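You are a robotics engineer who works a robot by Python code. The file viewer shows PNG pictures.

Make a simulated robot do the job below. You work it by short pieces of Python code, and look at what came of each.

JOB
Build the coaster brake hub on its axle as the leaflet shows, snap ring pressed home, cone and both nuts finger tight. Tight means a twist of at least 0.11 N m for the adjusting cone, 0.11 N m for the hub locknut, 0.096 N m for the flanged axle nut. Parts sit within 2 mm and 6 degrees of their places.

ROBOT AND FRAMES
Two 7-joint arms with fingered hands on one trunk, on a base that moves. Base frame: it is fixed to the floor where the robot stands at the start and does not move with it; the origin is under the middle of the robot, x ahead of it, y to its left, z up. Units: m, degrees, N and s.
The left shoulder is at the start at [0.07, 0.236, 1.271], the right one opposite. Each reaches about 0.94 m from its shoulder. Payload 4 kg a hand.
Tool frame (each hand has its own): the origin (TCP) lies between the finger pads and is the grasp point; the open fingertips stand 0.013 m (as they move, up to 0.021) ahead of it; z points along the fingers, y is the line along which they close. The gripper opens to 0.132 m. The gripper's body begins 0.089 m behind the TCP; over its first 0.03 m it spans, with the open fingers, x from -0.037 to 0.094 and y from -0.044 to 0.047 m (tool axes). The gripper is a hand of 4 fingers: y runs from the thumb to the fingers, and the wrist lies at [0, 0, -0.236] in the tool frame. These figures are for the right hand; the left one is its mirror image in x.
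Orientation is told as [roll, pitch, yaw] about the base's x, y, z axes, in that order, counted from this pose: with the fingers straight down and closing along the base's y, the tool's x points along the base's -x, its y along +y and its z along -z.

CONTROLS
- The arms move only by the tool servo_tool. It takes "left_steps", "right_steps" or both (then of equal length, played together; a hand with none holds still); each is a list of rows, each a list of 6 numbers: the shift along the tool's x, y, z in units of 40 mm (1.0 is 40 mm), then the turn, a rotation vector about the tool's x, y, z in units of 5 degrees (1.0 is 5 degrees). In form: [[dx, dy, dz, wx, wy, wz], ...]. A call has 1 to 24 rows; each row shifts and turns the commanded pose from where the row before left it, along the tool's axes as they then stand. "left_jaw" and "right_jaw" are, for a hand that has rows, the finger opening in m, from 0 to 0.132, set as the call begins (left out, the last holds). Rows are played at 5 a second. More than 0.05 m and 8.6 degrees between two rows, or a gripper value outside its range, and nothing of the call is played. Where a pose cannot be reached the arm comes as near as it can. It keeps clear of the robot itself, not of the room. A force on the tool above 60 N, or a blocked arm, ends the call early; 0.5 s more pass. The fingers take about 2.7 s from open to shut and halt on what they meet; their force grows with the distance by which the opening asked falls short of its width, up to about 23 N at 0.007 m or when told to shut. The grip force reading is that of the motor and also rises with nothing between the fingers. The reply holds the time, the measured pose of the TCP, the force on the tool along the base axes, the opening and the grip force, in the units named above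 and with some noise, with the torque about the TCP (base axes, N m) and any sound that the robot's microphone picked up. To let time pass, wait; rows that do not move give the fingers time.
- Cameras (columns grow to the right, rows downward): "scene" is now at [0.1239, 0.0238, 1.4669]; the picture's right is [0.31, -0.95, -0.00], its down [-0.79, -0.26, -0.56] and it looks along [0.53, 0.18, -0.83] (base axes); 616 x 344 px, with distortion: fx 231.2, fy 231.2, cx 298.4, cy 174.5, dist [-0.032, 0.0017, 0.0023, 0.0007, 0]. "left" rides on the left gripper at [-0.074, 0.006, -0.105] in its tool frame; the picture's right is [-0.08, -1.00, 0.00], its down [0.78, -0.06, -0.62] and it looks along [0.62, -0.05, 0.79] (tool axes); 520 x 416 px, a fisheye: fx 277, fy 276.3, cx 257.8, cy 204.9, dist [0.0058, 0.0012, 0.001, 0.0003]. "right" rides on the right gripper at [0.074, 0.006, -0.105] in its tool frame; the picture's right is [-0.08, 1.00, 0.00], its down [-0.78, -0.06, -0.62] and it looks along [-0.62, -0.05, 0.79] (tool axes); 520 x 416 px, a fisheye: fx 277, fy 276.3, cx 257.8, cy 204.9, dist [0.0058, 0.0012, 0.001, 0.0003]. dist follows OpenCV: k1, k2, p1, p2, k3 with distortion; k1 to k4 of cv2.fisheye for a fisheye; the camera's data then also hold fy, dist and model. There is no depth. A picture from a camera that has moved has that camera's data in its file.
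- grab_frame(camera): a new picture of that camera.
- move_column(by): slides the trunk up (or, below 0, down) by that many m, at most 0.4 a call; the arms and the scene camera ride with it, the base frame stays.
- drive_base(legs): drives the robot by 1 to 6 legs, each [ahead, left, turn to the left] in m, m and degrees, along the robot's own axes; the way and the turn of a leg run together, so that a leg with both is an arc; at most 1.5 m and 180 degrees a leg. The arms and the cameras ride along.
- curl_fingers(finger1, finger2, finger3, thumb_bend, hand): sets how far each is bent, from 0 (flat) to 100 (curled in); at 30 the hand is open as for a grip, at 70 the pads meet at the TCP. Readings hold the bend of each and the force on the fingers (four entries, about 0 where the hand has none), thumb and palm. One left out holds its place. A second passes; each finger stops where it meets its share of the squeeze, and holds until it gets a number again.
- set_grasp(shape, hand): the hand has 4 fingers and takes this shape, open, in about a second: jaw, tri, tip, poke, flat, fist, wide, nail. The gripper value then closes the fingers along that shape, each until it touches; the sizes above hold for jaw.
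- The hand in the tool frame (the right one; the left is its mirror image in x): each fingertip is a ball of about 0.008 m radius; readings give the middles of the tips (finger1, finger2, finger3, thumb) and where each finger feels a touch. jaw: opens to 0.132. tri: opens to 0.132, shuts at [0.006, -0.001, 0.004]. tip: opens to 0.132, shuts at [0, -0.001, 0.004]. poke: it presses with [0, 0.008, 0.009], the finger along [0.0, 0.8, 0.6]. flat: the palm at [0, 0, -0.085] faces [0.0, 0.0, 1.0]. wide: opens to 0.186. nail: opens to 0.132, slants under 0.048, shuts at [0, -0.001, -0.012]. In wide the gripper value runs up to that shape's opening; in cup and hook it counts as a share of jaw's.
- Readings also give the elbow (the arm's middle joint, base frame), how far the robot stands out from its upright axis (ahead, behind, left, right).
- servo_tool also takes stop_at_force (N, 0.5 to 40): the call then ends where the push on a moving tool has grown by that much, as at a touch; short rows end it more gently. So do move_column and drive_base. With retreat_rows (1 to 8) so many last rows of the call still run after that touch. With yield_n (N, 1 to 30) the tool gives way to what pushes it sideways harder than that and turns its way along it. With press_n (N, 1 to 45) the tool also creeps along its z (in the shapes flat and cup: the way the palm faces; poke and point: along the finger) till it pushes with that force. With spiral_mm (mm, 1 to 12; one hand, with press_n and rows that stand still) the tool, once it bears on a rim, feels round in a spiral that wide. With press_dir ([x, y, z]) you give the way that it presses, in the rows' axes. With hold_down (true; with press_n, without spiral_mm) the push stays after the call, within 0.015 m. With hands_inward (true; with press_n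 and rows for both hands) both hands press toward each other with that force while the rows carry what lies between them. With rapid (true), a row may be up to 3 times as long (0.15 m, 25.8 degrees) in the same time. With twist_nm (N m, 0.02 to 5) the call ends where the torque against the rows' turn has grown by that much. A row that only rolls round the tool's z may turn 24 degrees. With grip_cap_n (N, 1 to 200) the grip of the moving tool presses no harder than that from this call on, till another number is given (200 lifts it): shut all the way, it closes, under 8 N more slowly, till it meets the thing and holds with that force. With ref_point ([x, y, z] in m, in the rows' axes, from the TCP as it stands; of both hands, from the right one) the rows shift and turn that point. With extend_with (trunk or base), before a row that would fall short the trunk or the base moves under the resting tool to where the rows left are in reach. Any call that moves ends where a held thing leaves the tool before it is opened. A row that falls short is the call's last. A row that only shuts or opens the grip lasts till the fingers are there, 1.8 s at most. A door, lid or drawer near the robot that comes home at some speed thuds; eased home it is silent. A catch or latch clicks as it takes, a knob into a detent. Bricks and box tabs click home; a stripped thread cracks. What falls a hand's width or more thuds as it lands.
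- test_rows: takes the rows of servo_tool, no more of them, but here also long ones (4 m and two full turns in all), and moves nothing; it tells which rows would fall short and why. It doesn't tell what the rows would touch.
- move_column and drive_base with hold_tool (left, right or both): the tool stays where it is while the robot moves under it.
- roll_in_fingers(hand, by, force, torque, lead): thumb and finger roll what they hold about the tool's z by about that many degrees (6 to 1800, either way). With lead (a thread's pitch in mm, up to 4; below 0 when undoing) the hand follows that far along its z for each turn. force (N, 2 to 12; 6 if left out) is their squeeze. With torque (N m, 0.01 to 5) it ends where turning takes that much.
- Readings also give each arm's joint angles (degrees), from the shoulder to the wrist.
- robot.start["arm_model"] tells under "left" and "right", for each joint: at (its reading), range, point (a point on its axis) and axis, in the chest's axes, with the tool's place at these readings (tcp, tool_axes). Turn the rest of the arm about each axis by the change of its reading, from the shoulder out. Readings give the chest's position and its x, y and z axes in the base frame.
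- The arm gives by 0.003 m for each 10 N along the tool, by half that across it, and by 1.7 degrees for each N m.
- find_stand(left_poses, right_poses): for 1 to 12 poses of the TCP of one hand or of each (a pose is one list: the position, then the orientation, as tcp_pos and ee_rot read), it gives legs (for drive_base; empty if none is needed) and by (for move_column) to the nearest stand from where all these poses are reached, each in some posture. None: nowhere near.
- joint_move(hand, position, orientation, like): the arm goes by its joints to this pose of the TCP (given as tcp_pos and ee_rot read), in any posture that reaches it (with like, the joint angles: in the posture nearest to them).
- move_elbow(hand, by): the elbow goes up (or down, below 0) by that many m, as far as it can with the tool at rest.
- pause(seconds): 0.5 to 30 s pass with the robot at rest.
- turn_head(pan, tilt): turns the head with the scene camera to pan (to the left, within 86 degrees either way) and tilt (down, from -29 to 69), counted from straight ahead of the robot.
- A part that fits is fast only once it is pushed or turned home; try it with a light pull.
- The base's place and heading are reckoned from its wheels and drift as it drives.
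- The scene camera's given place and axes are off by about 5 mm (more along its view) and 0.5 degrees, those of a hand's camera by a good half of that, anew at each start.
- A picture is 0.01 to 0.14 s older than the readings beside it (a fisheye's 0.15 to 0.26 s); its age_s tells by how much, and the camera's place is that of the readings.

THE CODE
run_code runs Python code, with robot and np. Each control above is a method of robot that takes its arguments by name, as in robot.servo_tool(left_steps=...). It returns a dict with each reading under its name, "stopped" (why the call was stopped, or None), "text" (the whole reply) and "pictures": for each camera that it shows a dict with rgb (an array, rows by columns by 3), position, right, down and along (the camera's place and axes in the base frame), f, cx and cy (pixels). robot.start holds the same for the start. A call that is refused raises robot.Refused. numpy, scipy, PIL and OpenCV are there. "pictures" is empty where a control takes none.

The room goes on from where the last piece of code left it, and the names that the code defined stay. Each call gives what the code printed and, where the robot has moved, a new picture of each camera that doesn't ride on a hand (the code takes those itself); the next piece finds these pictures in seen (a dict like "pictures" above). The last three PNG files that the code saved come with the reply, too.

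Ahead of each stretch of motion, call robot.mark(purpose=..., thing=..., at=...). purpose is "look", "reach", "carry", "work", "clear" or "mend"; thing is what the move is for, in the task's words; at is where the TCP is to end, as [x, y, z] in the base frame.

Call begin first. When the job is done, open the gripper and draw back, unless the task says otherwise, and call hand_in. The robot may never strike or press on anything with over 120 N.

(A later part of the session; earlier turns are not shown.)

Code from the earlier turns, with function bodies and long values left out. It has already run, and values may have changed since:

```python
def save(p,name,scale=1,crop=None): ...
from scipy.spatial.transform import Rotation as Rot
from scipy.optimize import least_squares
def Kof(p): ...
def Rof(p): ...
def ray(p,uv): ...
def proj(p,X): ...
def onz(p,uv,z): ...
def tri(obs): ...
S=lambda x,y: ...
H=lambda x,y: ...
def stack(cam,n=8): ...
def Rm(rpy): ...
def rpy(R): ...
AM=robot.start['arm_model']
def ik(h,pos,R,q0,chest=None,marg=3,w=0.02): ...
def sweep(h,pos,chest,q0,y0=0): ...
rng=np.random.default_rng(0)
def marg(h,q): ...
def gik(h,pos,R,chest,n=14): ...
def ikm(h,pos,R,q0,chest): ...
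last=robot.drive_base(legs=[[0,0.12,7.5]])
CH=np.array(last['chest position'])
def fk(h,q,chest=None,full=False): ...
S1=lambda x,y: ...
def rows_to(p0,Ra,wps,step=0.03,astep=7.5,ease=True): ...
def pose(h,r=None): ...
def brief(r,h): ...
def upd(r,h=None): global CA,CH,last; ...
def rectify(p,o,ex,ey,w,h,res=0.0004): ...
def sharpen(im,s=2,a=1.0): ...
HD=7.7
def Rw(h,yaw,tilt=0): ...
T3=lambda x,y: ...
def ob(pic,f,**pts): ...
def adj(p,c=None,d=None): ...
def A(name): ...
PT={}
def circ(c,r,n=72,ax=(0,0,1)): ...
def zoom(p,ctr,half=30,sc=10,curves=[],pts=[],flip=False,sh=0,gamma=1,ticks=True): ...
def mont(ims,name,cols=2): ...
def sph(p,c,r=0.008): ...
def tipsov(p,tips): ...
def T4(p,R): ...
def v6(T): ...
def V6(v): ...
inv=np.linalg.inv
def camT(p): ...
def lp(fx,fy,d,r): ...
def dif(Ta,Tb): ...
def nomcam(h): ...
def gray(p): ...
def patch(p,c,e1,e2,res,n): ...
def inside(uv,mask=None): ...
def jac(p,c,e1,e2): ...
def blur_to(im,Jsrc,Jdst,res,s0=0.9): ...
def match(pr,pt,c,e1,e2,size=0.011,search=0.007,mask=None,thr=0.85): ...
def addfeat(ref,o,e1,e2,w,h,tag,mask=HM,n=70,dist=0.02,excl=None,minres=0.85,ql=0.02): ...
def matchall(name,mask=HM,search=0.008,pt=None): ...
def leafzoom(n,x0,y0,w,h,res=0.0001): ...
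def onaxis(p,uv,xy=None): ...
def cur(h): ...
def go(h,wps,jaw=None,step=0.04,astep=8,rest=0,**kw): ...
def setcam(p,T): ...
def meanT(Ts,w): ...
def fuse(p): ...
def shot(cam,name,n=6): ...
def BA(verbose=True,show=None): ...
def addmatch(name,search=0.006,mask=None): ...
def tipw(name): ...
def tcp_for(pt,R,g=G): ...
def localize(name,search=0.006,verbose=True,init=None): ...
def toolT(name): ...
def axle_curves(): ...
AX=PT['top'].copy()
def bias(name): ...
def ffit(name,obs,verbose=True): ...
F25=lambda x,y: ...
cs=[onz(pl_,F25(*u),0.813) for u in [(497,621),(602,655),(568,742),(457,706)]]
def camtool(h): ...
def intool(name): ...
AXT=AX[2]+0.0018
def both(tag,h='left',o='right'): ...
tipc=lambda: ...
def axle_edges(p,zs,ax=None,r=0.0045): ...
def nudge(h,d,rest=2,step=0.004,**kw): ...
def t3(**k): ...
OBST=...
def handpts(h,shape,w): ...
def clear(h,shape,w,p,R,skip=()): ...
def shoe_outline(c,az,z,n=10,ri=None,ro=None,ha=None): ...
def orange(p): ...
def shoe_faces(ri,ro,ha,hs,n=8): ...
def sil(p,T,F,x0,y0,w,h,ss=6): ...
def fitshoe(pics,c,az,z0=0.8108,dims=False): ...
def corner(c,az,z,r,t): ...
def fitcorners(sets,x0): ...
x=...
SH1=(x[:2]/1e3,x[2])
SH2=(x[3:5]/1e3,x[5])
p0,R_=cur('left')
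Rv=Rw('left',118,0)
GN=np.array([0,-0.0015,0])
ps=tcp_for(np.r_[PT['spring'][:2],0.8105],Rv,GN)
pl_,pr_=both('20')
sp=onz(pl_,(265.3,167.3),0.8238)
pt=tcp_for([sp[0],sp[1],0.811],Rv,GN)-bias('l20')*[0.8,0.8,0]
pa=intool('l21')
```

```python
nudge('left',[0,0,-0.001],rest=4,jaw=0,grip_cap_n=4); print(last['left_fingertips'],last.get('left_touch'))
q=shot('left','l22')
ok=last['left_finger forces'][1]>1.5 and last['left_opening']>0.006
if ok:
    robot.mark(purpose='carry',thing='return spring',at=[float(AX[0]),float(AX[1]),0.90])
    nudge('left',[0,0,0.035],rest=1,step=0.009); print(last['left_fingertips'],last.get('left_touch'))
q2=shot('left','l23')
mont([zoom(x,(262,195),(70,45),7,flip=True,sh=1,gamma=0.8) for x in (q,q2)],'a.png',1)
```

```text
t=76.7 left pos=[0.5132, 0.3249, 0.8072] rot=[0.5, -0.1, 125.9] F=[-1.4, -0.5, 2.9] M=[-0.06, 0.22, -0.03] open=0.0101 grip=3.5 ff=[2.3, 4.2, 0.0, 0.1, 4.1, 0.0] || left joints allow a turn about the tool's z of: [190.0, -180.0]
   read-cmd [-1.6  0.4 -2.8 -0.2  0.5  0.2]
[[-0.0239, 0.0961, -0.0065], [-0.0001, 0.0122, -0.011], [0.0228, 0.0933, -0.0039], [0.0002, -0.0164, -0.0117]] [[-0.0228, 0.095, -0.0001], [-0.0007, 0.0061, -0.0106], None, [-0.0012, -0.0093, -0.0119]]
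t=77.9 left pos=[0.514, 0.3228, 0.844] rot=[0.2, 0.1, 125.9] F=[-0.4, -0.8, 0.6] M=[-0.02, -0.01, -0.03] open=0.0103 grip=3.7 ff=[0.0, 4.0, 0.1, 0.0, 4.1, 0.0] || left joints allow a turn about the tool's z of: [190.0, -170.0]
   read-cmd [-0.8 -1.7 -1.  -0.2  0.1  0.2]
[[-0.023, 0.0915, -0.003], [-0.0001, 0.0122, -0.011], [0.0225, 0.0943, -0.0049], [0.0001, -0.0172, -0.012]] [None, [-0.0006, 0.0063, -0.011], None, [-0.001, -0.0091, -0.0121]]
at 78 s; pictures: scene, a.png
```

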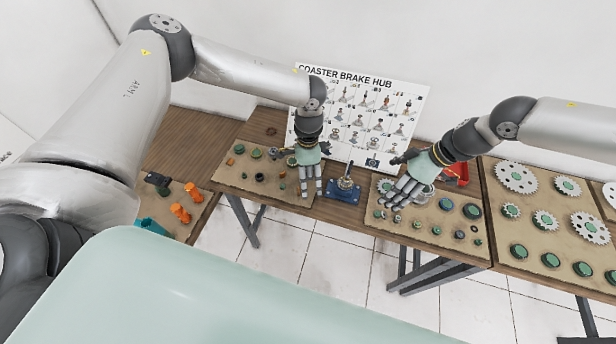

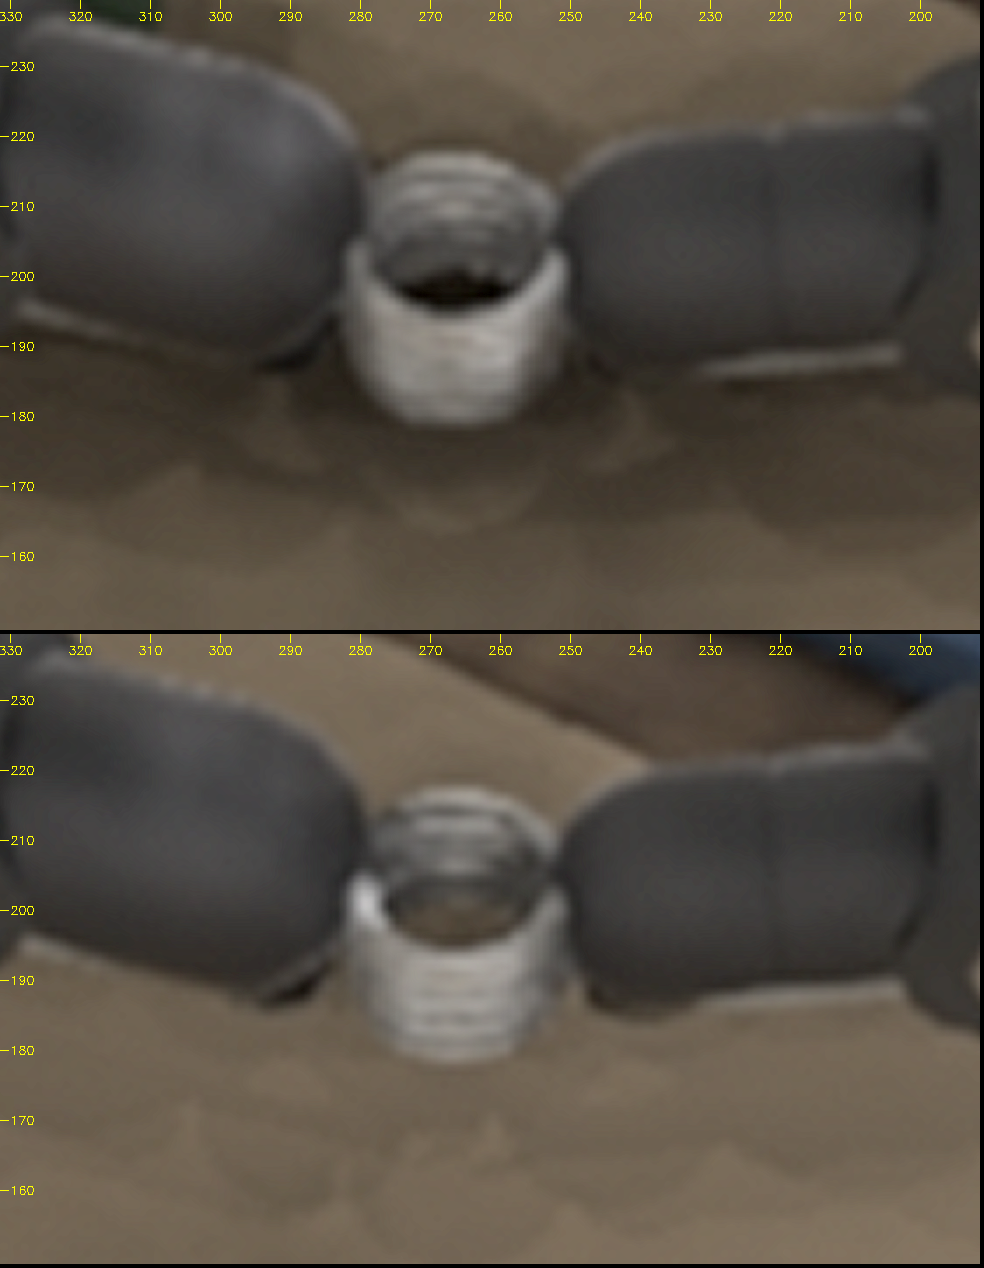

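```python
OFF={'left':np.array([-0.00075,0.0001,0.0018]),'right':np.zeros(3)}
gs=np.array([-0.0008,-0.0014,-0.003])-OFF['left']   # bottom centre
Rv=Rw('left',92,0); ph=tcp_for([AX[0],AX[1],AXT+0.004],Rv,gs)-np.array([0.0007,0.0018,-0.0012])
p0,R_=cur('left')
go('left',[(p0+[0,-0.02,0.10],Rw('left',105,0),0.04),(ph+[0,0.03,0.018],Rv,0.04),(ph+[0,0,0.012],Rv,0.016),(ph,Rv,0.006)],rest=2)
pl_,pr_=both('24')
def held(name,g): T=toolT(name); return T[:3,:3]@np.array(g)+T[:3,3]
rc=held('l24',gs); print(rc,AX,bias('l24'))
def pair(pl_,pr_,c,curves,name='a.png',hl=(36,32),hr=(27,24),dl=(0,0),dr=(0,0),gamma=1):
    mont([zoom(pl_,proj(pl_,c)+dl,hl,int(440/hl[0]),curves,flip=True,sh=0.7,gamma=gamma),zoom(pr_,proj(pr_,c)+dr,hr,int(440/hr[0]),curves,flip=True,sh=0.7,gamma=gamma)],name)
pair(pl_,pr_,rc,[circ(rc,0.0072,40),tipc(),circ(rc+[0,0,0.011],0.0072,40)])
```

```text
t=80.5 left pos=[0.5196, 0.1909, 0.9713] rot=[0.2, 0.0, 99.8] F=[0.5, -0.3, 0.4] M=[0.0, 0.02, 0.02] open=0.0103 grip=3.7 ff=[0.0, 3.8, 0.0, 0.0, 3.9, 0.1] || left joints allow a turn about the tool's z of: [180.0, -180.0]
   read-cmd [-0.8  0.1 -1.3 -0.   0.2  0.1]
l24 21 [ 0.99  2.67 -0.77  0.16  0.05  0.25] +- [0.15 0.34 0.31 0.07 0.09 0.08] med 0.08
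r24 22 [ 0.39  0.27  0.07  0.04 -0.04  0.05] +- [0.16 0.15 0.26 0.04 0.06 0.05] med 0.04
[0.5228 0.1939 0.9763] [0.5226 0.1929 0.9704] [ 0.0009  0.0027 -0.0012]
at 81 s; pictures: scene, a.png
```

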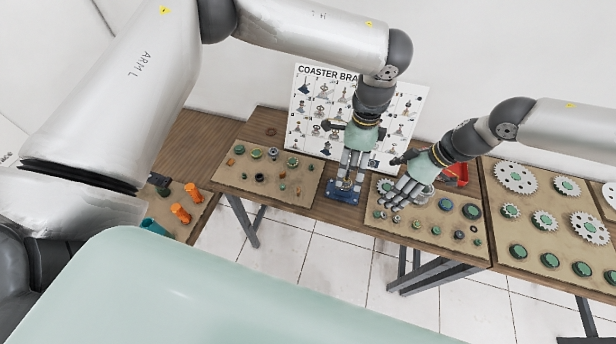

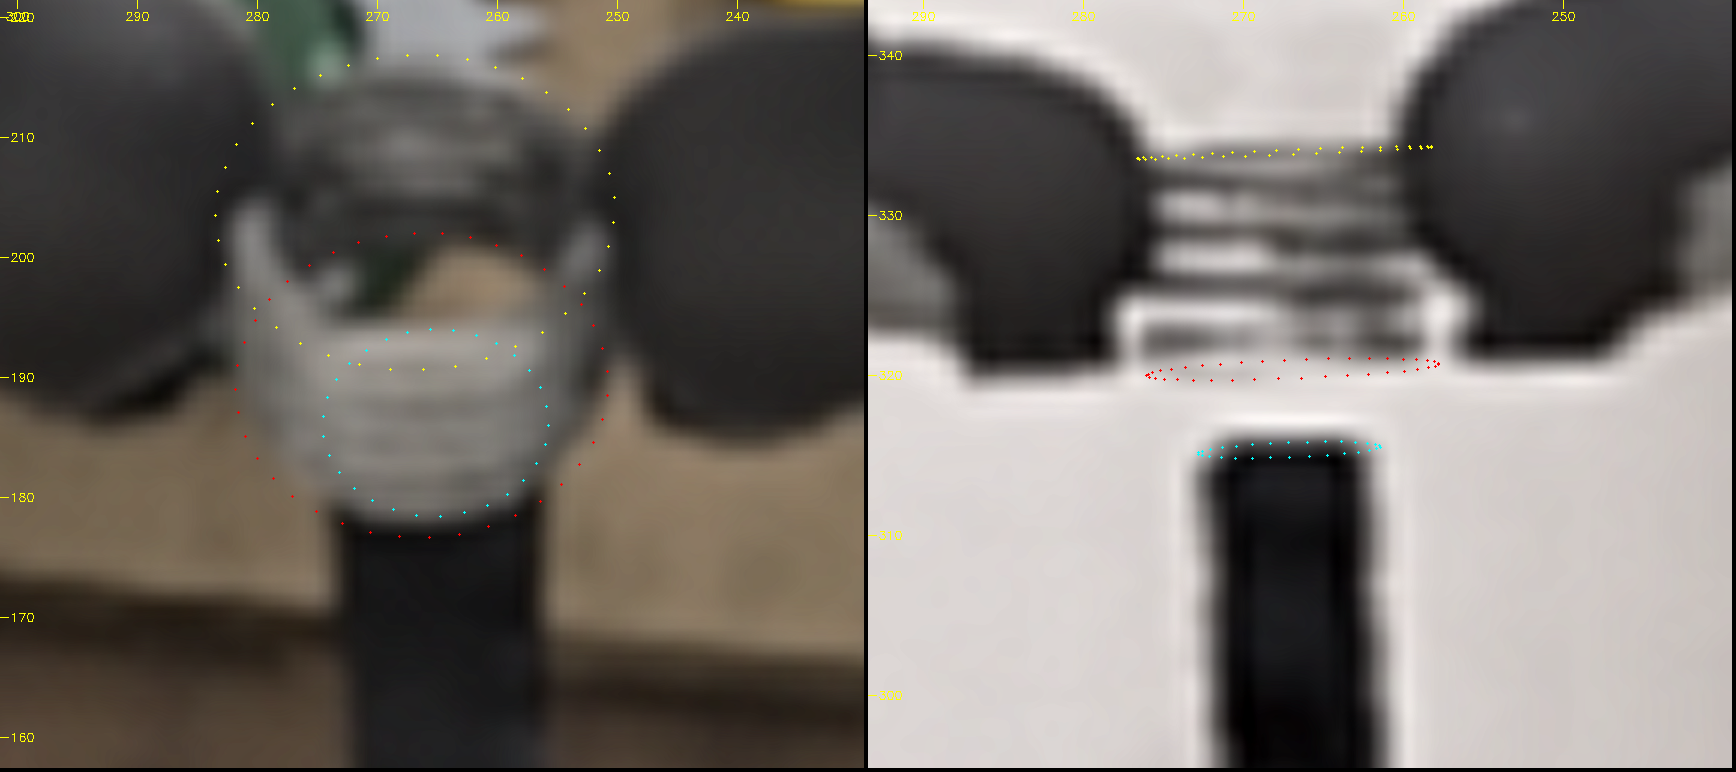

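```python
p0,R_=cur('left'); p1=p0+[-0.0001,-0.001,-0.002]
go('left',[(p1,R_),(p1+[0,0,-0.008],R_,0.003),(np.r_[p1[:2],0.895],R_,0.008)],stop_at_force=3)
pl_,pr_=both('25'); rc=held('l25',gs); print(rc,last.get('left_touch'))
pair(pl_,pr_,rc,[],hl=(48,42),hr=(36,32),dl=(0,-10),dr=(0,-8))
```

```text
t=84.4 left pos=[0.521, 0.1898, 0.8926] rot=[0.3, 0.0, 99.8] F=[-0.2, -1.0, 0.0] M=[0.04, -0.01, -0.01] open=0.0099 grip=3.3 ff=[0.1, 3.7, 0.0, 0.1, 3.6, 0.0] || left joints allow a turn about the tool's z of: [180.0, -190.0]
   read-cmd [ 0.7 -0.  -2.4 -0.1  0.3  0.1]
l25 10 [ 0.38  2.33  0.78  0.   -0.11  0.1 ] +- [0.27 0.34 0.42 0.1  0.11 0.11] med 0.08
r25 22 [ 0.37 -0.03  0.08  0.06 -0.04  0.04] +- [0.16 0.15 0.26 0.04 0.06 0.04] med 0.04
[0.5225 0.1924 0.8996] [None, [-0.0003, 0.0061, -0.0107], None, [-0.0025, -0.0086, -0.011]]
at 84 s; pictures: scene, a.png
```

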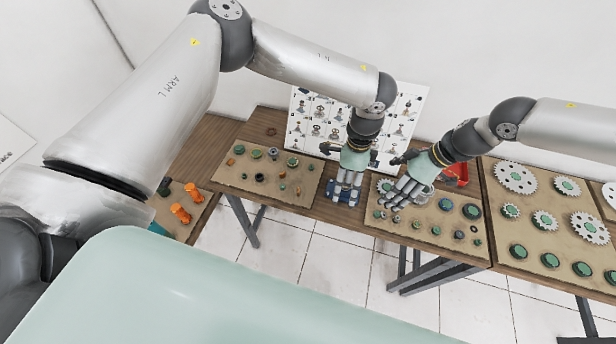

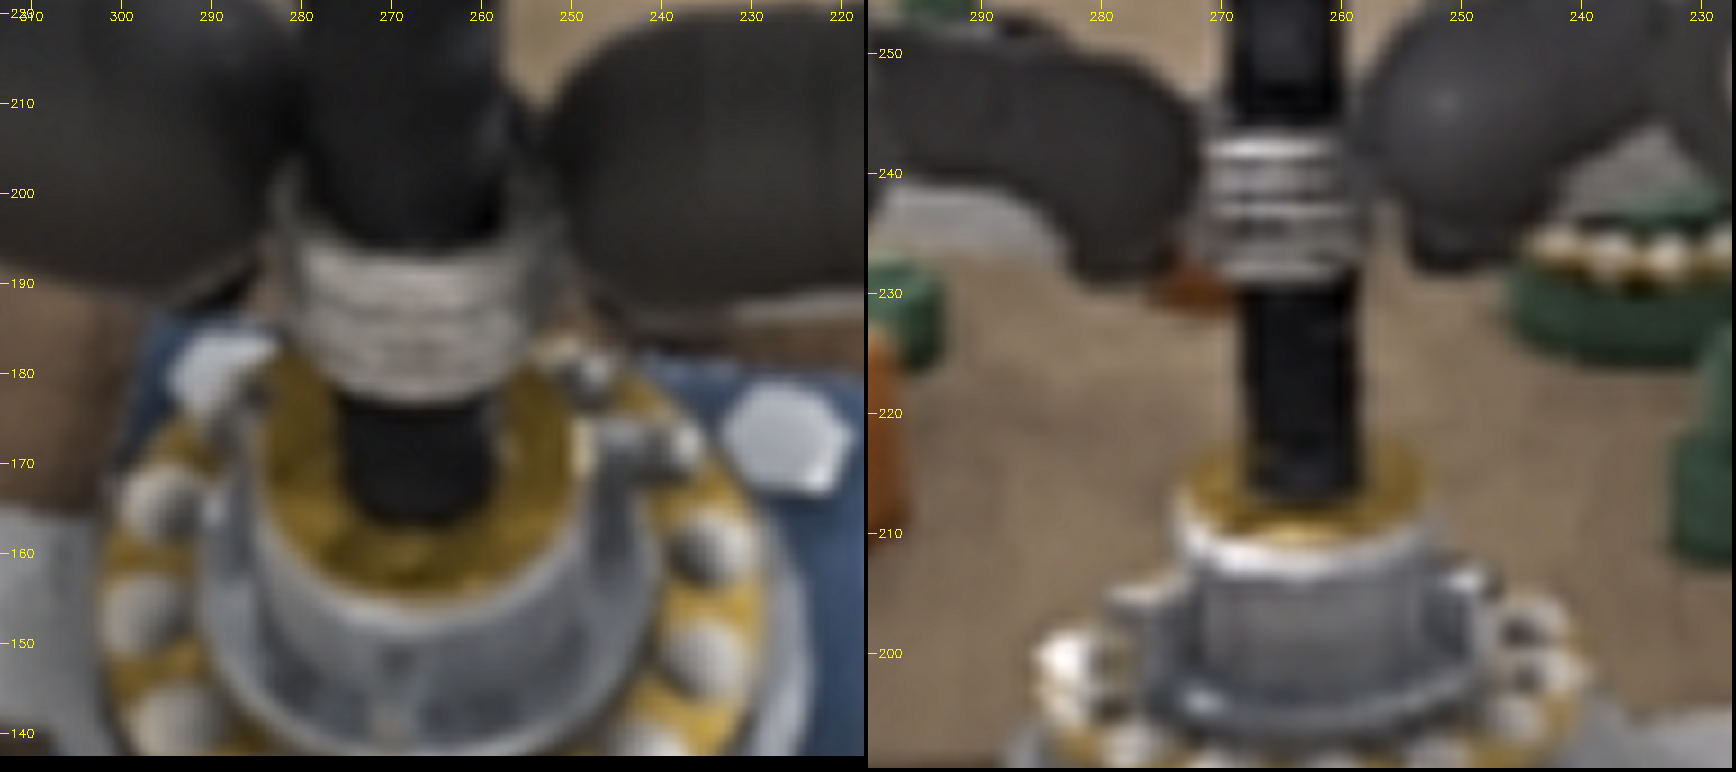

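```python
ZL=AX[2]-0.1016; ZP=AX[2]-0.0907
def lug(az,z0=None,z1=None,w=0.0013,r0=0.0102,r1=0.0135):
    z0=z0 or ZL; z1=z1 or ZL+0.0075; e=np.array([np.cos(np.radians(az)),np.sin(np.radians(az)),0]); t=np.cross([0,0,1],e); o=np.r_[AX[:2],0]; P_=[]
    for s in (-w,w):
        P_+=list(np.linspace(o+e*r0+t*s+[0,0,z1],o+e*r1+t*s+[0,0,z1],4))+list(np.linspace(o+e*r1+t*s+[0,0,z0],o+e*r1+t*s+[0,0,z1],6))
    return np.array(P_)
lugs=lambda a0=97.7:np.concatenate([lug(a0+k*120) for k in range(3)])
cv_=[lugs(),circ(np.r_[AX[:2],ZL],0.0137,50),circ(np.r_[AX[:2],ZP],0.0102,50)]
mont([zoom(A(n),proj(A(n),np.r_[AX[:2],ZL+0.003]),h_,int(440/h_[0]),cv_,flip=True,sh=.7) for n,h_ in [('l6',(36,27)),('l19',(36,27)),('r7',(22,16)),('r20',(22,16))]],'a.png')
q0=np.array(last['left_joint angles'])
for p,R in [((0.461,0.599,0.808),Rw('left',-7.7,0)),((0.461,0.599,0.808),Rw('left',-7.7,12)),((0.45,0.45,0.92),Rw('left',-20,-45)),((0.516,0.196,0.93),Rw('left',-30,-90)),((0.516,0.196,0.886),Rw('left',-30,-90)),((0.516,0.196,0.886),Rw('left',-30,-78))]:
    q0,e=ikm('left',np.array(p),R,np.r_[q0[:6],-100],CH); print(p,q0.round(),round(e,1),fk('left',q0,full=True)[2][[3,5]].round(2).tolist())
```

```text
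(0.461, 0.599, 0.808) [  90.   55. -120.   85.  -61.    3. -157.] 0.0 [[0.22, 0.66, 1.26], [0.46, 0.6, 1.04]]
(0.461, 0.599, 0.808) [  92.   42. -127.   70.  -67.   18. -159.] 0.0 [[0.28, 0.61, 1.26], [0.51, 0.6, 1.04]]
(0.45, 0.45, 0.92) [ 113.   76. -147.  133.  -13.  -34. -172.] 4.0 [[0.09, 0.71, 1.29], [0.29, 0.48, 1.09]]
(0.516, 0.196, 0.93) [  85.   -1. -147.  109.  -77. -115.  -51.] 6.2 [[0.38, 0.38, 1.22], [0.3, 0.28, 0.94]]
(0.516, 0.196, 0.886) [  78.   -3. -147.  101.  -82. -115.  -47.] 13.0 [[0.37, 0.37, 1.18], [0.29, 0.27, 0.9]]
(0.516, 0.196, 0.886) [  83.   -4. -147.  107.  -84. -105.  -46.] 13.2 [[0.38, 0.36, 1.2], [0.29, 0.27, 0.93]]
at 84 s; pictures: a.png
```

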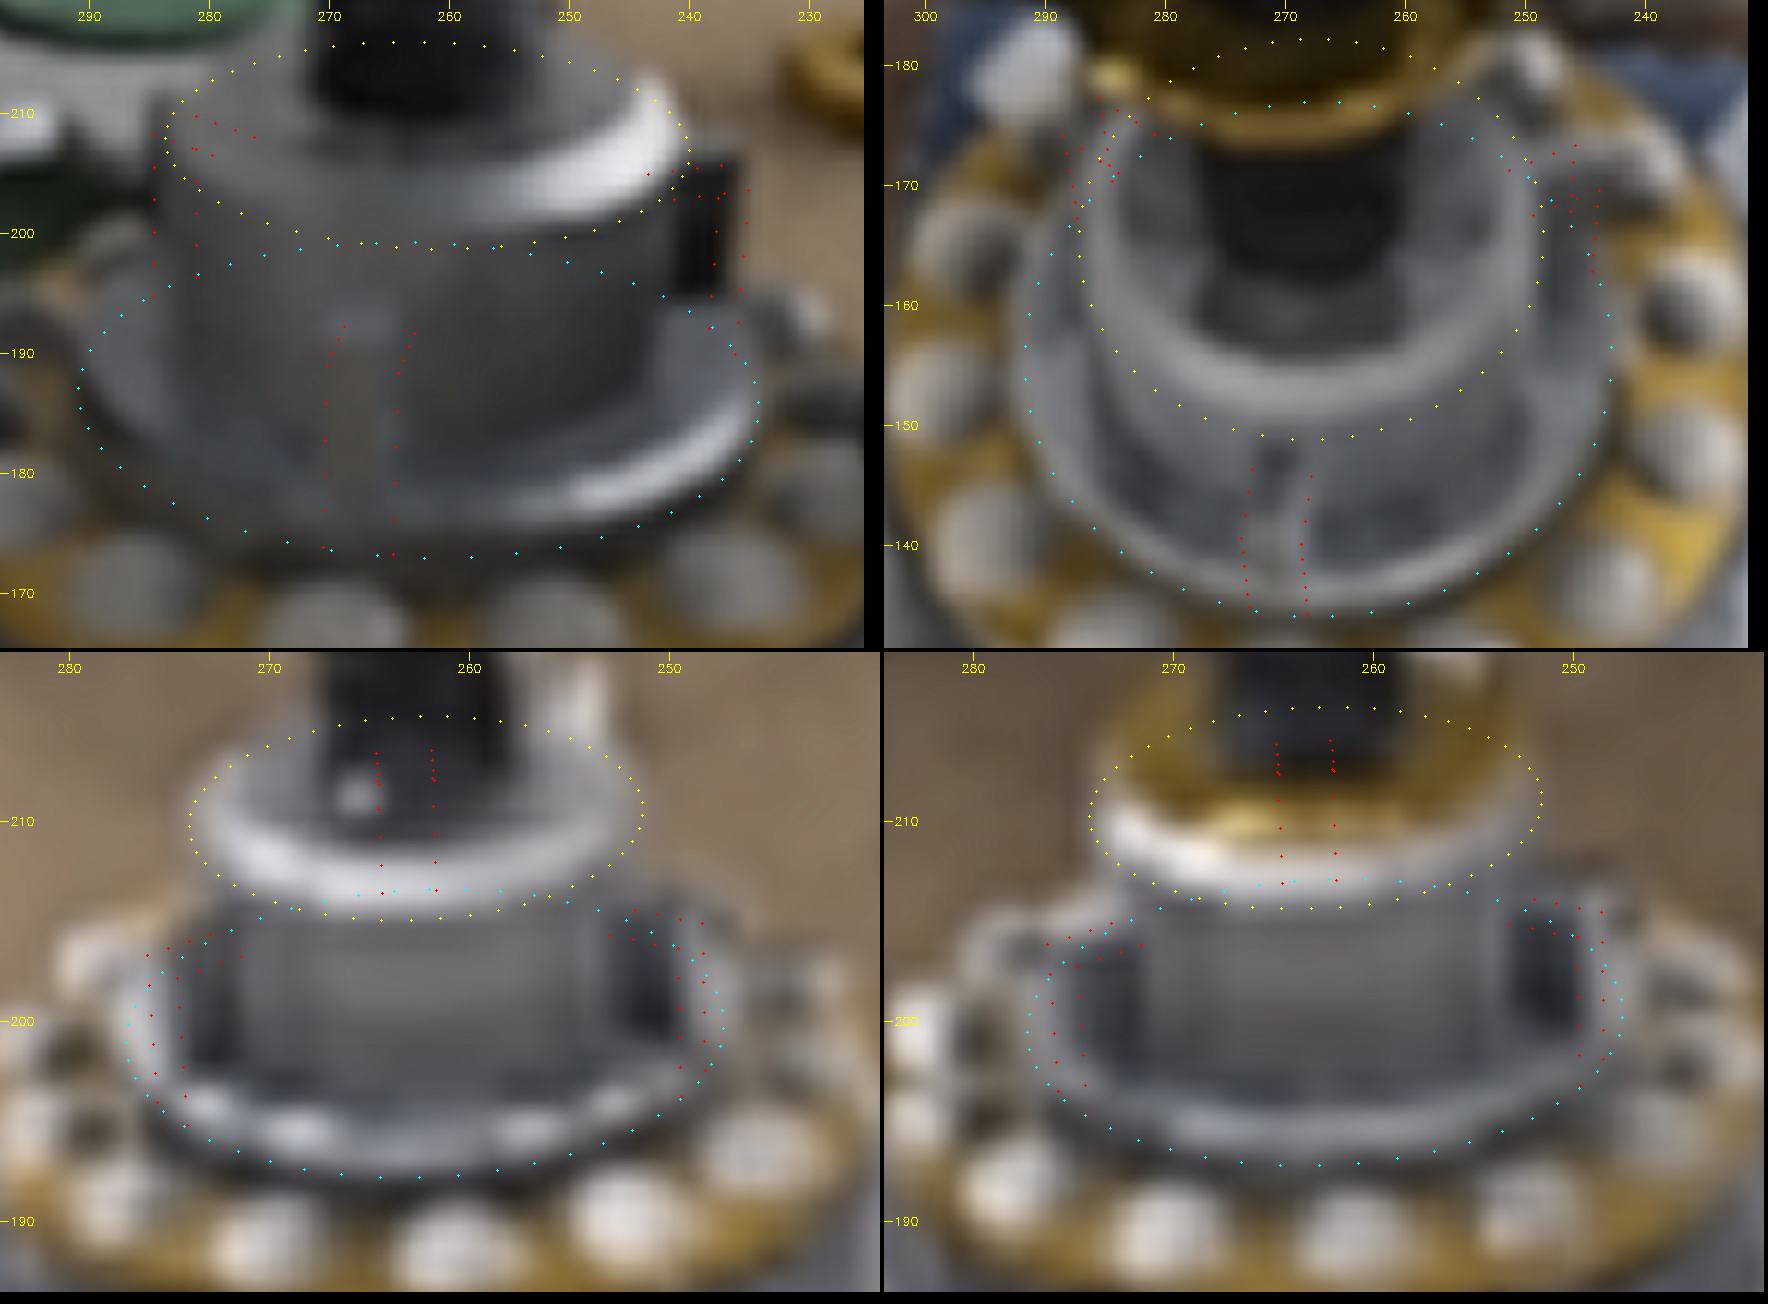

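```python
Rh=Rw('left',-30,-90); phh=np.array([0.516,0.196,0.886])
sols=[]
for i in range(14):
    rg=np.array(AM['left']['range']); q,e=ikm('left',phh,Rh,rng.uniform(rg[:,0]*.8,rg[:,1]*.8),CH)
    if e<1: print(q.round(),marg('left',q).min().round(),fk('left',q,full=True)[2][[3,5]].round(2).tolist())
```

```text
[  6.  32. -62. 105.  33.  -2. 113.] 39.0 [[0.06, 0.53, 0.97], [0.3, 0.29, 0.89]]
[ 16.  35. -77. 104.  44.  -5. 118.] 40.0 [[0.1, 0.55, 0.98], [0.3, 0.29, 0.89]]
[ -8.  23. -41. 106.  15.   2. 102.] 38.0 [[-0.0, 0.47, 0.94], [0.3, 0.29, 0.89]]
[ 26.  36. -91. 103.  53.  -9. 123.] 31.0 [[0.14, 0.56, 1.0], [0.3, 0.29, 0.89]]
[  5.  31. -61. 105.  32.  -1. 112.] 39.0 [[0.05, 0.52, 0.96], [0.3, 0.29, 0.89]]
[-15.  12. -27. 106.  -1.   3.  94.] 35.0 [[-0.04, 0.41, 0.93], [0.3, 0.29, 0.89]]
[ 14.  35. -73. 104.  41.  -4. 117.] 40.0 [[0.09, 0.54, 0.98], [0.3, 0.29, 0.89]]
at 84 s; pictures: none, as the robot has not moved
```

```python
def ikpath(h,wps,q0,n=6,show=True):
    q=np.array(q0,float); p,R=wps[0]; worst=0;mm=99
    for p1,R1 in wps[1:]:
        rv=Rot.from_matrix(R1@R.T).as_rotvec()
        for s in np.linspace(0,1,n+1)[1:]:
            q,e=ikm(h,np.array(p)*(1-s)+np.array(p1)*s,Rot.from_rotvec(rv*s).as_matrix()@R,q,CH); worst=max(worst,e); mm=min(mm,marg(h,q).min())
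        p,R=p1,R1
        if show: print('  ',np.round(p,3),q.round(),round(worst,1),round(mm),fk(h,q,full=True)[2][3].round(2))
    return q,worst
pk=np.array([0.466,0.599,0.808])
for lab,R in [('A',Rw('left',-7.7,0)),('B',Rw('left',172.3,-15))]:
    print(lab)
    for i in range(16):
        q,e=ikm('left',pk,R,rng.uniform(rg[:,0]*.8,rg[:,1]*.8),CH)
        if e<1: print(q.round(),marg('left',q).min().round(),fk('left',q,full=True)[2][[3]].round(2).tolist())
print('back from place A')
ikpath('left',[(phh,Rh),((0.47,0.35,0.93),Rw('left',-25,-75)),((0.46,0.5,0.92),Rw('left',-15,-40)),((0.466,0.599,0.85),Rw('left',-7.7,0))],[6,32,-62,105,33,-2,113])
print('B')
ikpath('left',[(pk,Rw('left',172.3,-15)),(pk+[0,0,0.1],Rw('left',172.3,-5)),((0.47,0.4,0.93),Rw('left',160,45)),(phh,Rw('left',150,75))],[90,55,-120,85,-61,3,20])
```

```text
A
[  18.    7.   20.   90.    1. -109.   60.] 6.0 [[0.16, 0.43, 0.95]]
[  90.   54. -120.   83.  -61.    3. -157.] 15.0 [[0.22, 0.65, 1.26]]
[  18.    7.   20.   90.    1. -109.   60.] 6.0 [[0.16, 0.43, 0.95]]
[  18.    7.   20.   90.    1. -109.   60.] 6.0 [[0.16, 0.43, 0.95]]
[  18.    7.   20.   90.    1. -109.   60.] 6.0 [[0.16, 0.43, 0.95]]
[  18.    7.   20.   90.    1. -109.   60.] 6.0 [[0.16, 0.43, 0.95]]
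[ 95.  -9. 128.  85.  53.   8. -85.] 14.0 [[0.38, 0.38, 1.28]]
[  18.    7.   20.   90.    1. -109.   60.] 6.0 [[0.16, 0.43, 0.95]]
[  90.   54. -120.   83.  -61.    3. -157.] 15.0 [[0.22, 0.65, 1.26]]
[  90.   54. -120.   83.  -61.    3. -157.] 15.0 [[0.22, 0.65, 1.26]]
[  90.   54. -118.   83.  -61.    3. -157.] 15.0 [[0.22, 0.65, 1.26]]
B
[  91.   37. -130.   63.  -69.   23.   19.] 15.0 [[0.3, 0.59, 1.26]]
[  91.   37. -130.   63.  -69.   23.   19.] 15.0 [[0.3, 0.59, 1.26]]
[ 90.  -4. 126.  66.  61.  29. 108.] 19.0 [[0.38, 0.41, 1.26]]
[ 90.  -4. 126.  66.  61.  29. 108.] 19.0 [[0.38, 0.41, 1.26]]
[  91.   37. -130.   63.  -69.   23.   19.] 15.0 [[0.3, 0.59, 1.26]]
[  91.   37. -130.   63.  -69.   23.   19.] 15.0 [[0.3, 0.59, 1.26]]
[  91.   37. -130.   63.  -69.   23.   19.] 15.0 [[0.3, 0.59, 1.26]]
[  91.   37. -130.   63.  -69.   23.   19.] 15.0 [[0.3, 0.59, 1.26]]
[ 90.  -4. 126.  66.  61.  29. 108.] 19.0 [[0.38, 0.41, 1.26]]
back from place A
   [0.47 0.35 0.93] [  40.   67. -102.  128.   47.  -23.  134.] 0.0 16 [0.09 0.68 1.14]
   [0.46 0.5  0.92] [ -1.  35.  16. 125. -84. -44. 172.] 1.8 0 [0.03 0.57 0.99]
   [0.466 0.599 0.85 ] [ 58.  57. -61.  72. -84.  -8. 172.] 45.8 0 [0.18 0.66 1.17]
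B
   [0.466 0.599 0.908] [ 108.   51. -130.   86.  -70.   15.   26.] 0.0 14 [0.23 0.64 1.33]
   [0.47 0.4  0.93] [ 24.  68. -42. 134. -41. -43.   5.] 0.0 10 [0.07 0.68 1.14]
   [0.516 0.196 0.886] [ 23.  39. -79. 114.  36. -28. -59.] 0.0 10 [0.12 0.57 1.01]
at 84 s; pictures: none, as the robot has not moved
```

```python
def lean(az,th): a=np.radians(HD+az); return Rot.from_rotvec(np.radians(th)*np.array([-np.sin(a),np.cos(a),0])).as_matrix()
print(np.abs(lean(150,90)@Rw('left',330)-Rh).max())
OBST['pegMid']=(0.4284,0.5161,0.0045,0.835); OBST['pegMidB']=(0.4284,0.5161,0.008,0.823)
for y in (172.3,176,179,182): print(y,clear('left','nail',0.03,np.array([0.457,0.599,0.808]),Rw('left',y),skip=['shoe3']))
ikpath('left',[(pk,Rw('left',179)),(pk+[0,-0.01,0.1],Rw('left',179)),((0.47,0.45,0.95),lean(150,35)@Rw('left',235)),((0.48,0.3,0.94),lean(150,70)@Rw('left',295)),(phh+[-0.01,0.005,0.03],Rh)],[90,55,-120,85,-61,3,20])
```

```text
5.640785793274876e-16
172.3 (-0.011, 'pegMidB')
176 (-0.008, 'pegMidB')
179 (-0.003, 'pegMidB')
182 (0.002, 'pegMidB')
   [0.466 0.589 0.908] [ 108.   55. -127.   93.  -68.    9.   35.] 0.0 16 [0.21 0.66 1.32]
   [0.47 0.45 0.95] [ 71.  77. -82. 127. -49. -19.  95.] 0.0 16 [0.09 0.7  1.24]
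   [0.48 0.3  0.94] [-20.  11.   1. 131. -34. -32.  77.] 0.0 13 [-0.06  0.42  0.94]
   [0.506 0.201 0.916] [  0.  32. -55. 112.  28.  -4. 108.] 0.0 13 [0.03 0.53 0.96]
at 84 s; pictures: none, as the robot has not moved
```

```python
p0,R_=cur('left')
robot.mark(purpose='clear',thing='return spring',at=list(map(float,p0+[0,0.05,0])))
go('left',[],jaw=0.03,rest=2)
Rv=Rw('left',179.3,0)
ps=tcp_for([0.4585,0.5987,0.808],Rv,GN)-np.array([-0.0005,0.0015,0])
robot.mark(purpose='reach',thing='fallen brake shoe',at=list(map(float,ps)))
go('left',[(p0+[-0.005,0.04,0.004],R_,0.02),(np.array([0.475,0.42,0.915]),Rw('left',132),0.04),(ps+[0,-0.015,0.065],Rv,0.04),(ps+[0,0,0.035],Rv,0.018)],jaw=0.031,rest=2)
pl_,pr_=both('26'); print(bias('l26'))
save(pl_['rgb'][::-1,::-1],'b.png',2.5)
mont([zoom(pl_,proj(pl_,[0.4612,0.5987,0.815]),(48,42),9,[np.array(cs)],flip=True,sh=1),zoom(pr_,proj(pr_,AX-[0,0,0.085]),(36,32),12,[],flip=True,sh=1)],'a.png')
```

```text
t=86.2 left pos=[0.5212, 0.1899, 0.893] rot=[0.3, 0.0, 99.8] F=[-0.2, 0.6, -0.4] M=[0.01, 0.01, -0.01] open=0.0298 grip=0.1 ff=[0.0, 0.0, 0.1, 0.1, 0.1, 0.0] || left joints allow a turn about the tool's z of: [180.0, -190.0]
   read-cmd [ 0.9  0.1 -2.  -0.1  0.3  0.1]
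t=90.9 left pos=[0.4572, 0.5963, 0.8425] rot=[0.0, 0.0, -173.0] F=[0.4, 0.5, 0.4] M=[0.01, -0.01, 0.01] open=0.0298 grip=0.1 ff=[0.1, 0.0, 0.0, 0.0, 0.0, 0.1] || left joints allow a turn about the tool's z of: [210.0, -140.0]
   read-cmd [-2.   0.6 -0.5  0.   0.   0. ]
l26 5 [-0.37  0.02 -0.82 -0.07  0.07  0.01] +- [0.75 0.56 0.59 0.13 0.15 0.12] med 0.13
r26 23 [ 0.35  0.49  0.45 -0.01 -0.07  0.04] +- [0.16 0.15 0.26 0.05 0.06 0.05] med 0.05
[-0.0012  0.0001 -0.0011]
at 91 s; pictures: scene, b.png, a.png
```

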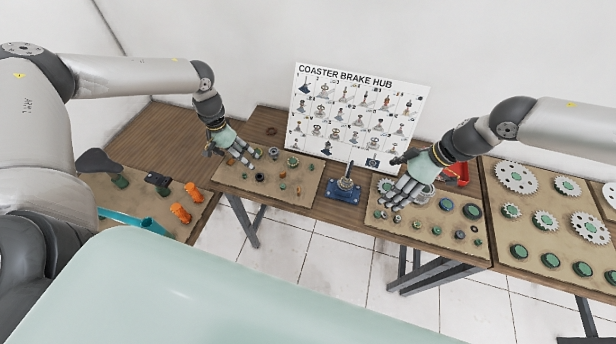

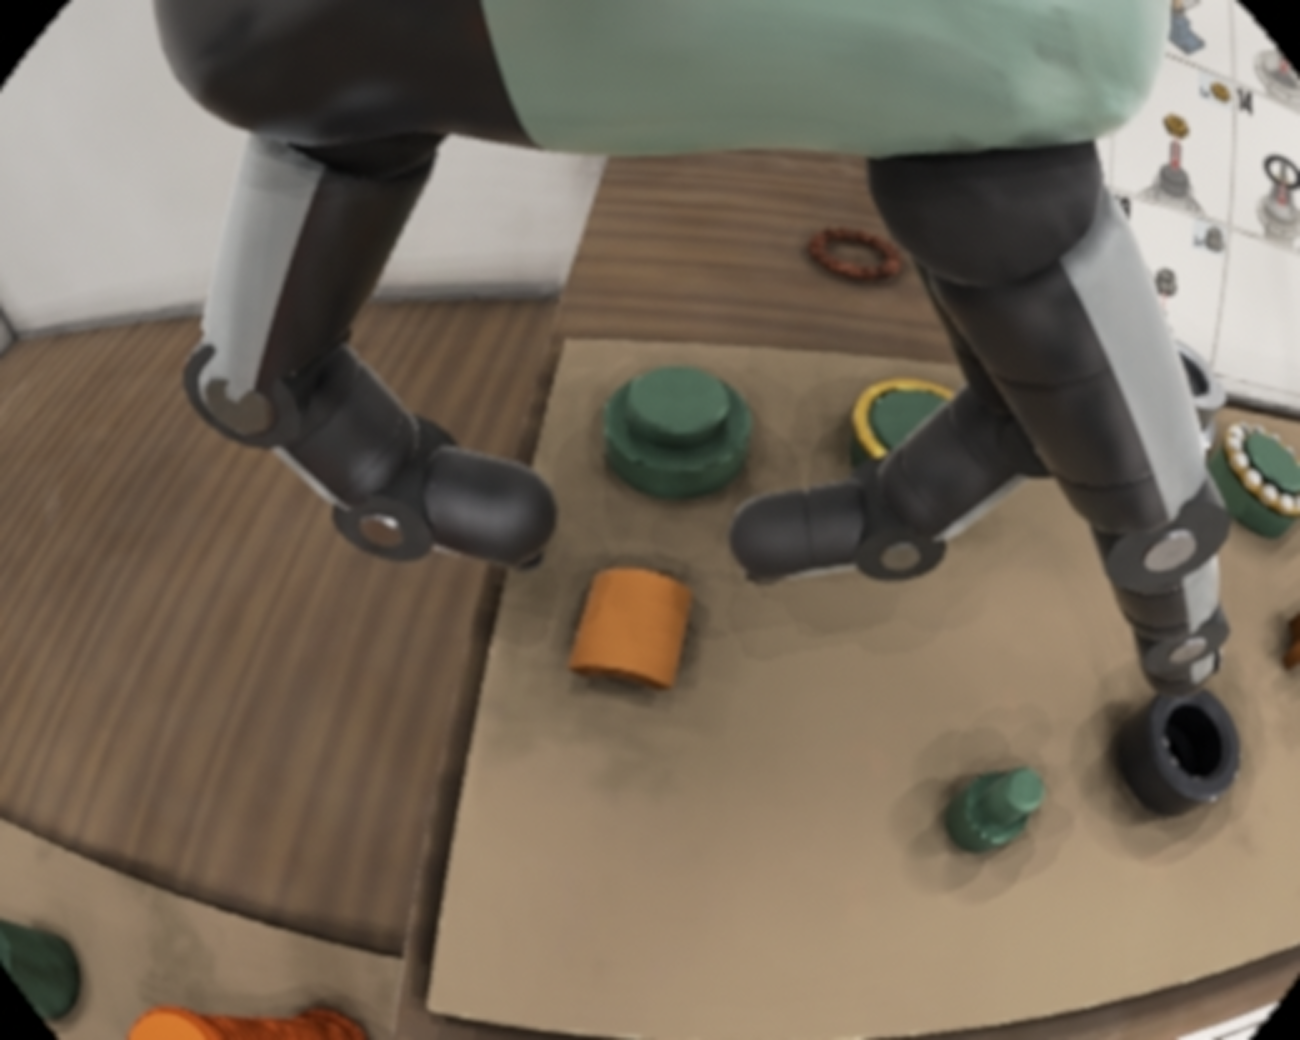

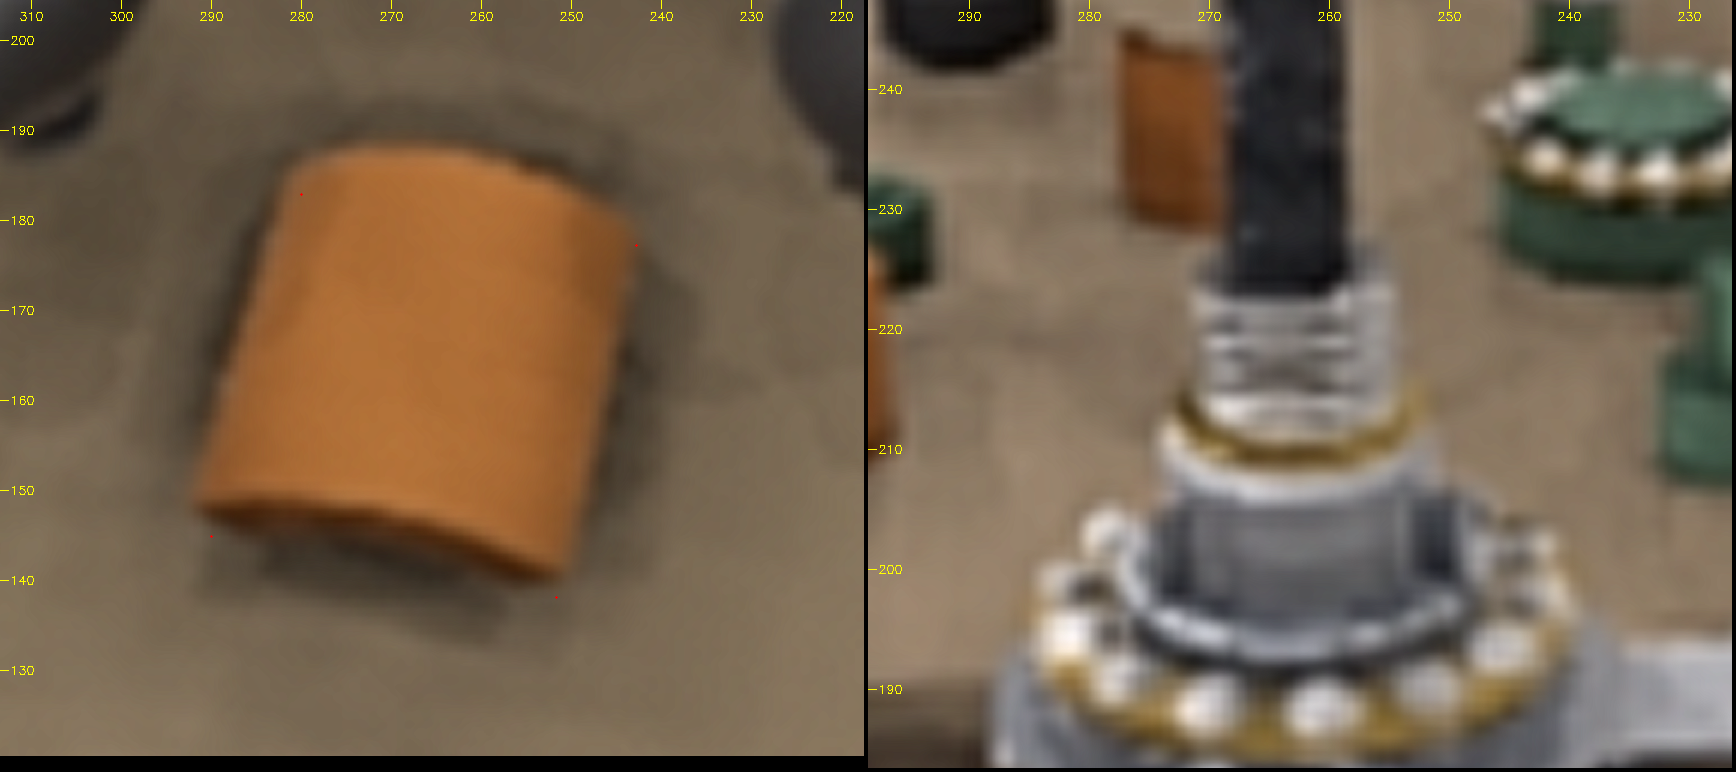

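```python
Tt=toolT('l26'); Ti=inv(Tt)
c4=np.array([onz(pl_,u,0.8135) for u in [(281.5,184.5),(242.3,178),(251,140.5),(291.8,148)]]); ct=c4@Ti[:3,:3].T+Ti[:3,3]+OFF['left']; print(c4,ct,ct.mean(0))
ax_=(ct[0]+ct[1]-ct[2]-ct[3])/2; print(np.degrees(np.arctan2(ax_[1],ax_[0])),np.linalg.norm(ax_),np.linalg.norm(ct[0]-ct[1]))
pg_,e=tri([(pl_,F25(1024,786)),(A('l1'),T3(722,128)),(A('l2'),T3(351,560)),(A('l7'),F25(768,397))]); print(pg_,e,Ti@np.r_[pg_,1])
cl_,e=tri([(pl_,F25(1194,738)),(A('l1'),T3(604,213)),(A('matL'),T3(1162,563)),(A('l7'),F25(744,299))]); print(cl_,e,Ti@np.r_[cl_,1])
```

```text
[[0.4745 0.6112 0.8135]
 [0.4747 0.5873 0.8135]
 [0.4496 0.5878 0.8135]
 [0.4494 0.6108 0.8135]] [[ 0.0176 -0.0132  0.0302]
 [ 0.0149  0.0106  0.0302]
 [-0.01    0.0071  0.0302]
 [-0.0073 -0.0158  0.0302]] [ 0.0038 -0.0028  0.0302]
7.077786456305965 0.025079331958471826 0.023947564732584543
[0.4286 0.5166 0.8341] [2.7, 0.7, 1.3, 0.5] [-0.0388  0.075   0.008   1.    ]
[0.4455 0.4653 0.8285] [1.0, 0.7, 0.3, 0.6] [-0.0283  0.1281  0.0136  1.    ]
at 91 s; pictures: none, as the robot has not moved
```

```python
p0,R_=cur('left'); p1=p0+R_@np.array([0.0008,-0.001,0])
go('left',[(p1+[0,0,-0.028],R_,0.008),(p1+[0,0,-0.037],R_,0.003)],stop_at_force=2); print(last.get('left_touch'))
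go('left',[],rest=4,press_n=3); print(last.get('left_touch'),last.get('left_mean force'))
q=shot('left','l27')
tch=last.get('left_touch')
if tch and (tch[1] or tch[3]) and not tch[0]:
    go('left',[],rest=6,jaw=0,press_n=3,grip_cap_n=5); print(last['left_fingertips'],last.get('left_touch'),last.get('left_mean force'))
q2=shot('left','l28')
mont([zoom(x,(262,195),(70,45),7,flip=True,sh=1,gamma=0.8) for x in (q,q2)],'a.png',1)
```

```text
t=93.4 left pos=[0.4582, 0.5968, 0.8067] rot=[0.0, 0.0, -173.0] F=[-0.3, -0.5, 0.7] M=[0.0, 0.01, 0.0] open=0.0308 grip=0.1 ff=[0.0, 0.1, 0.0, 0.0, 0.4, 0.0] STOPPED: stopped in row 7 (left hand): the force on the tool changed by as much as was asked; the commanded pose now lies on the row's line, as far along as the tool got || left joints allow a turn about the tool's z of: [210.0, -150.0] | stopped in row 7 (left hand): the force on the tool changed by as much as was asked; the commanded pose now lies on the row's line, as far along as the tool got
[None, None, None, [0.0007, -0.0251, -0.0033]]
t=94.4 left pos=[0.4583, 0.5967, 0.8063] rot=[0.0, 0.0, -173.0] F=[-0.9, 0.0, 4.2] M=[0.02, -0.03, -0.02] open=0.0319 grip=0.1 ff=[0.0, 2.0, 0.0, 0.0, 1.8, 0.1] || left joints allow a turn about the tool's z of: [210.0, -150.0]
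[None, [0.0001, 0.0192, -0.0028], None, [-0.0002, -0.0259, -0.0025]] [-0.49, -0.21, 2.58]
t=96.1 left pos=[0.4583, 0.5946, 0.8076] rot=[0.7, 0.0, -173.1] F=[-0.2, 0.0, 5.1] M=[-0.4, -0.04, 0.0] open=0.0162 grip=5.4 ff=[2.4, 3.5, 2.1, 0.0, 3.7, 0.0] || left joints allow a turn about the tool's z of: [210.0, -150.0]
[[-0.023, 0.0972, -0.0069], [0.0001, 0.015, -0.011], [0.0232, 0.0966, -0.0069], [0.0001, -0.0196, -0.013]] [[-0.0237, 0.0967, -0.001], [0.0023, 0.008, -0.0053], [0.0238, 0.0968, -0.0012], [-0.0023, -0.013, -0.0062]] [-0.11, 0.24, 3.49]
at 96 s; pictures: scene, a.png
```

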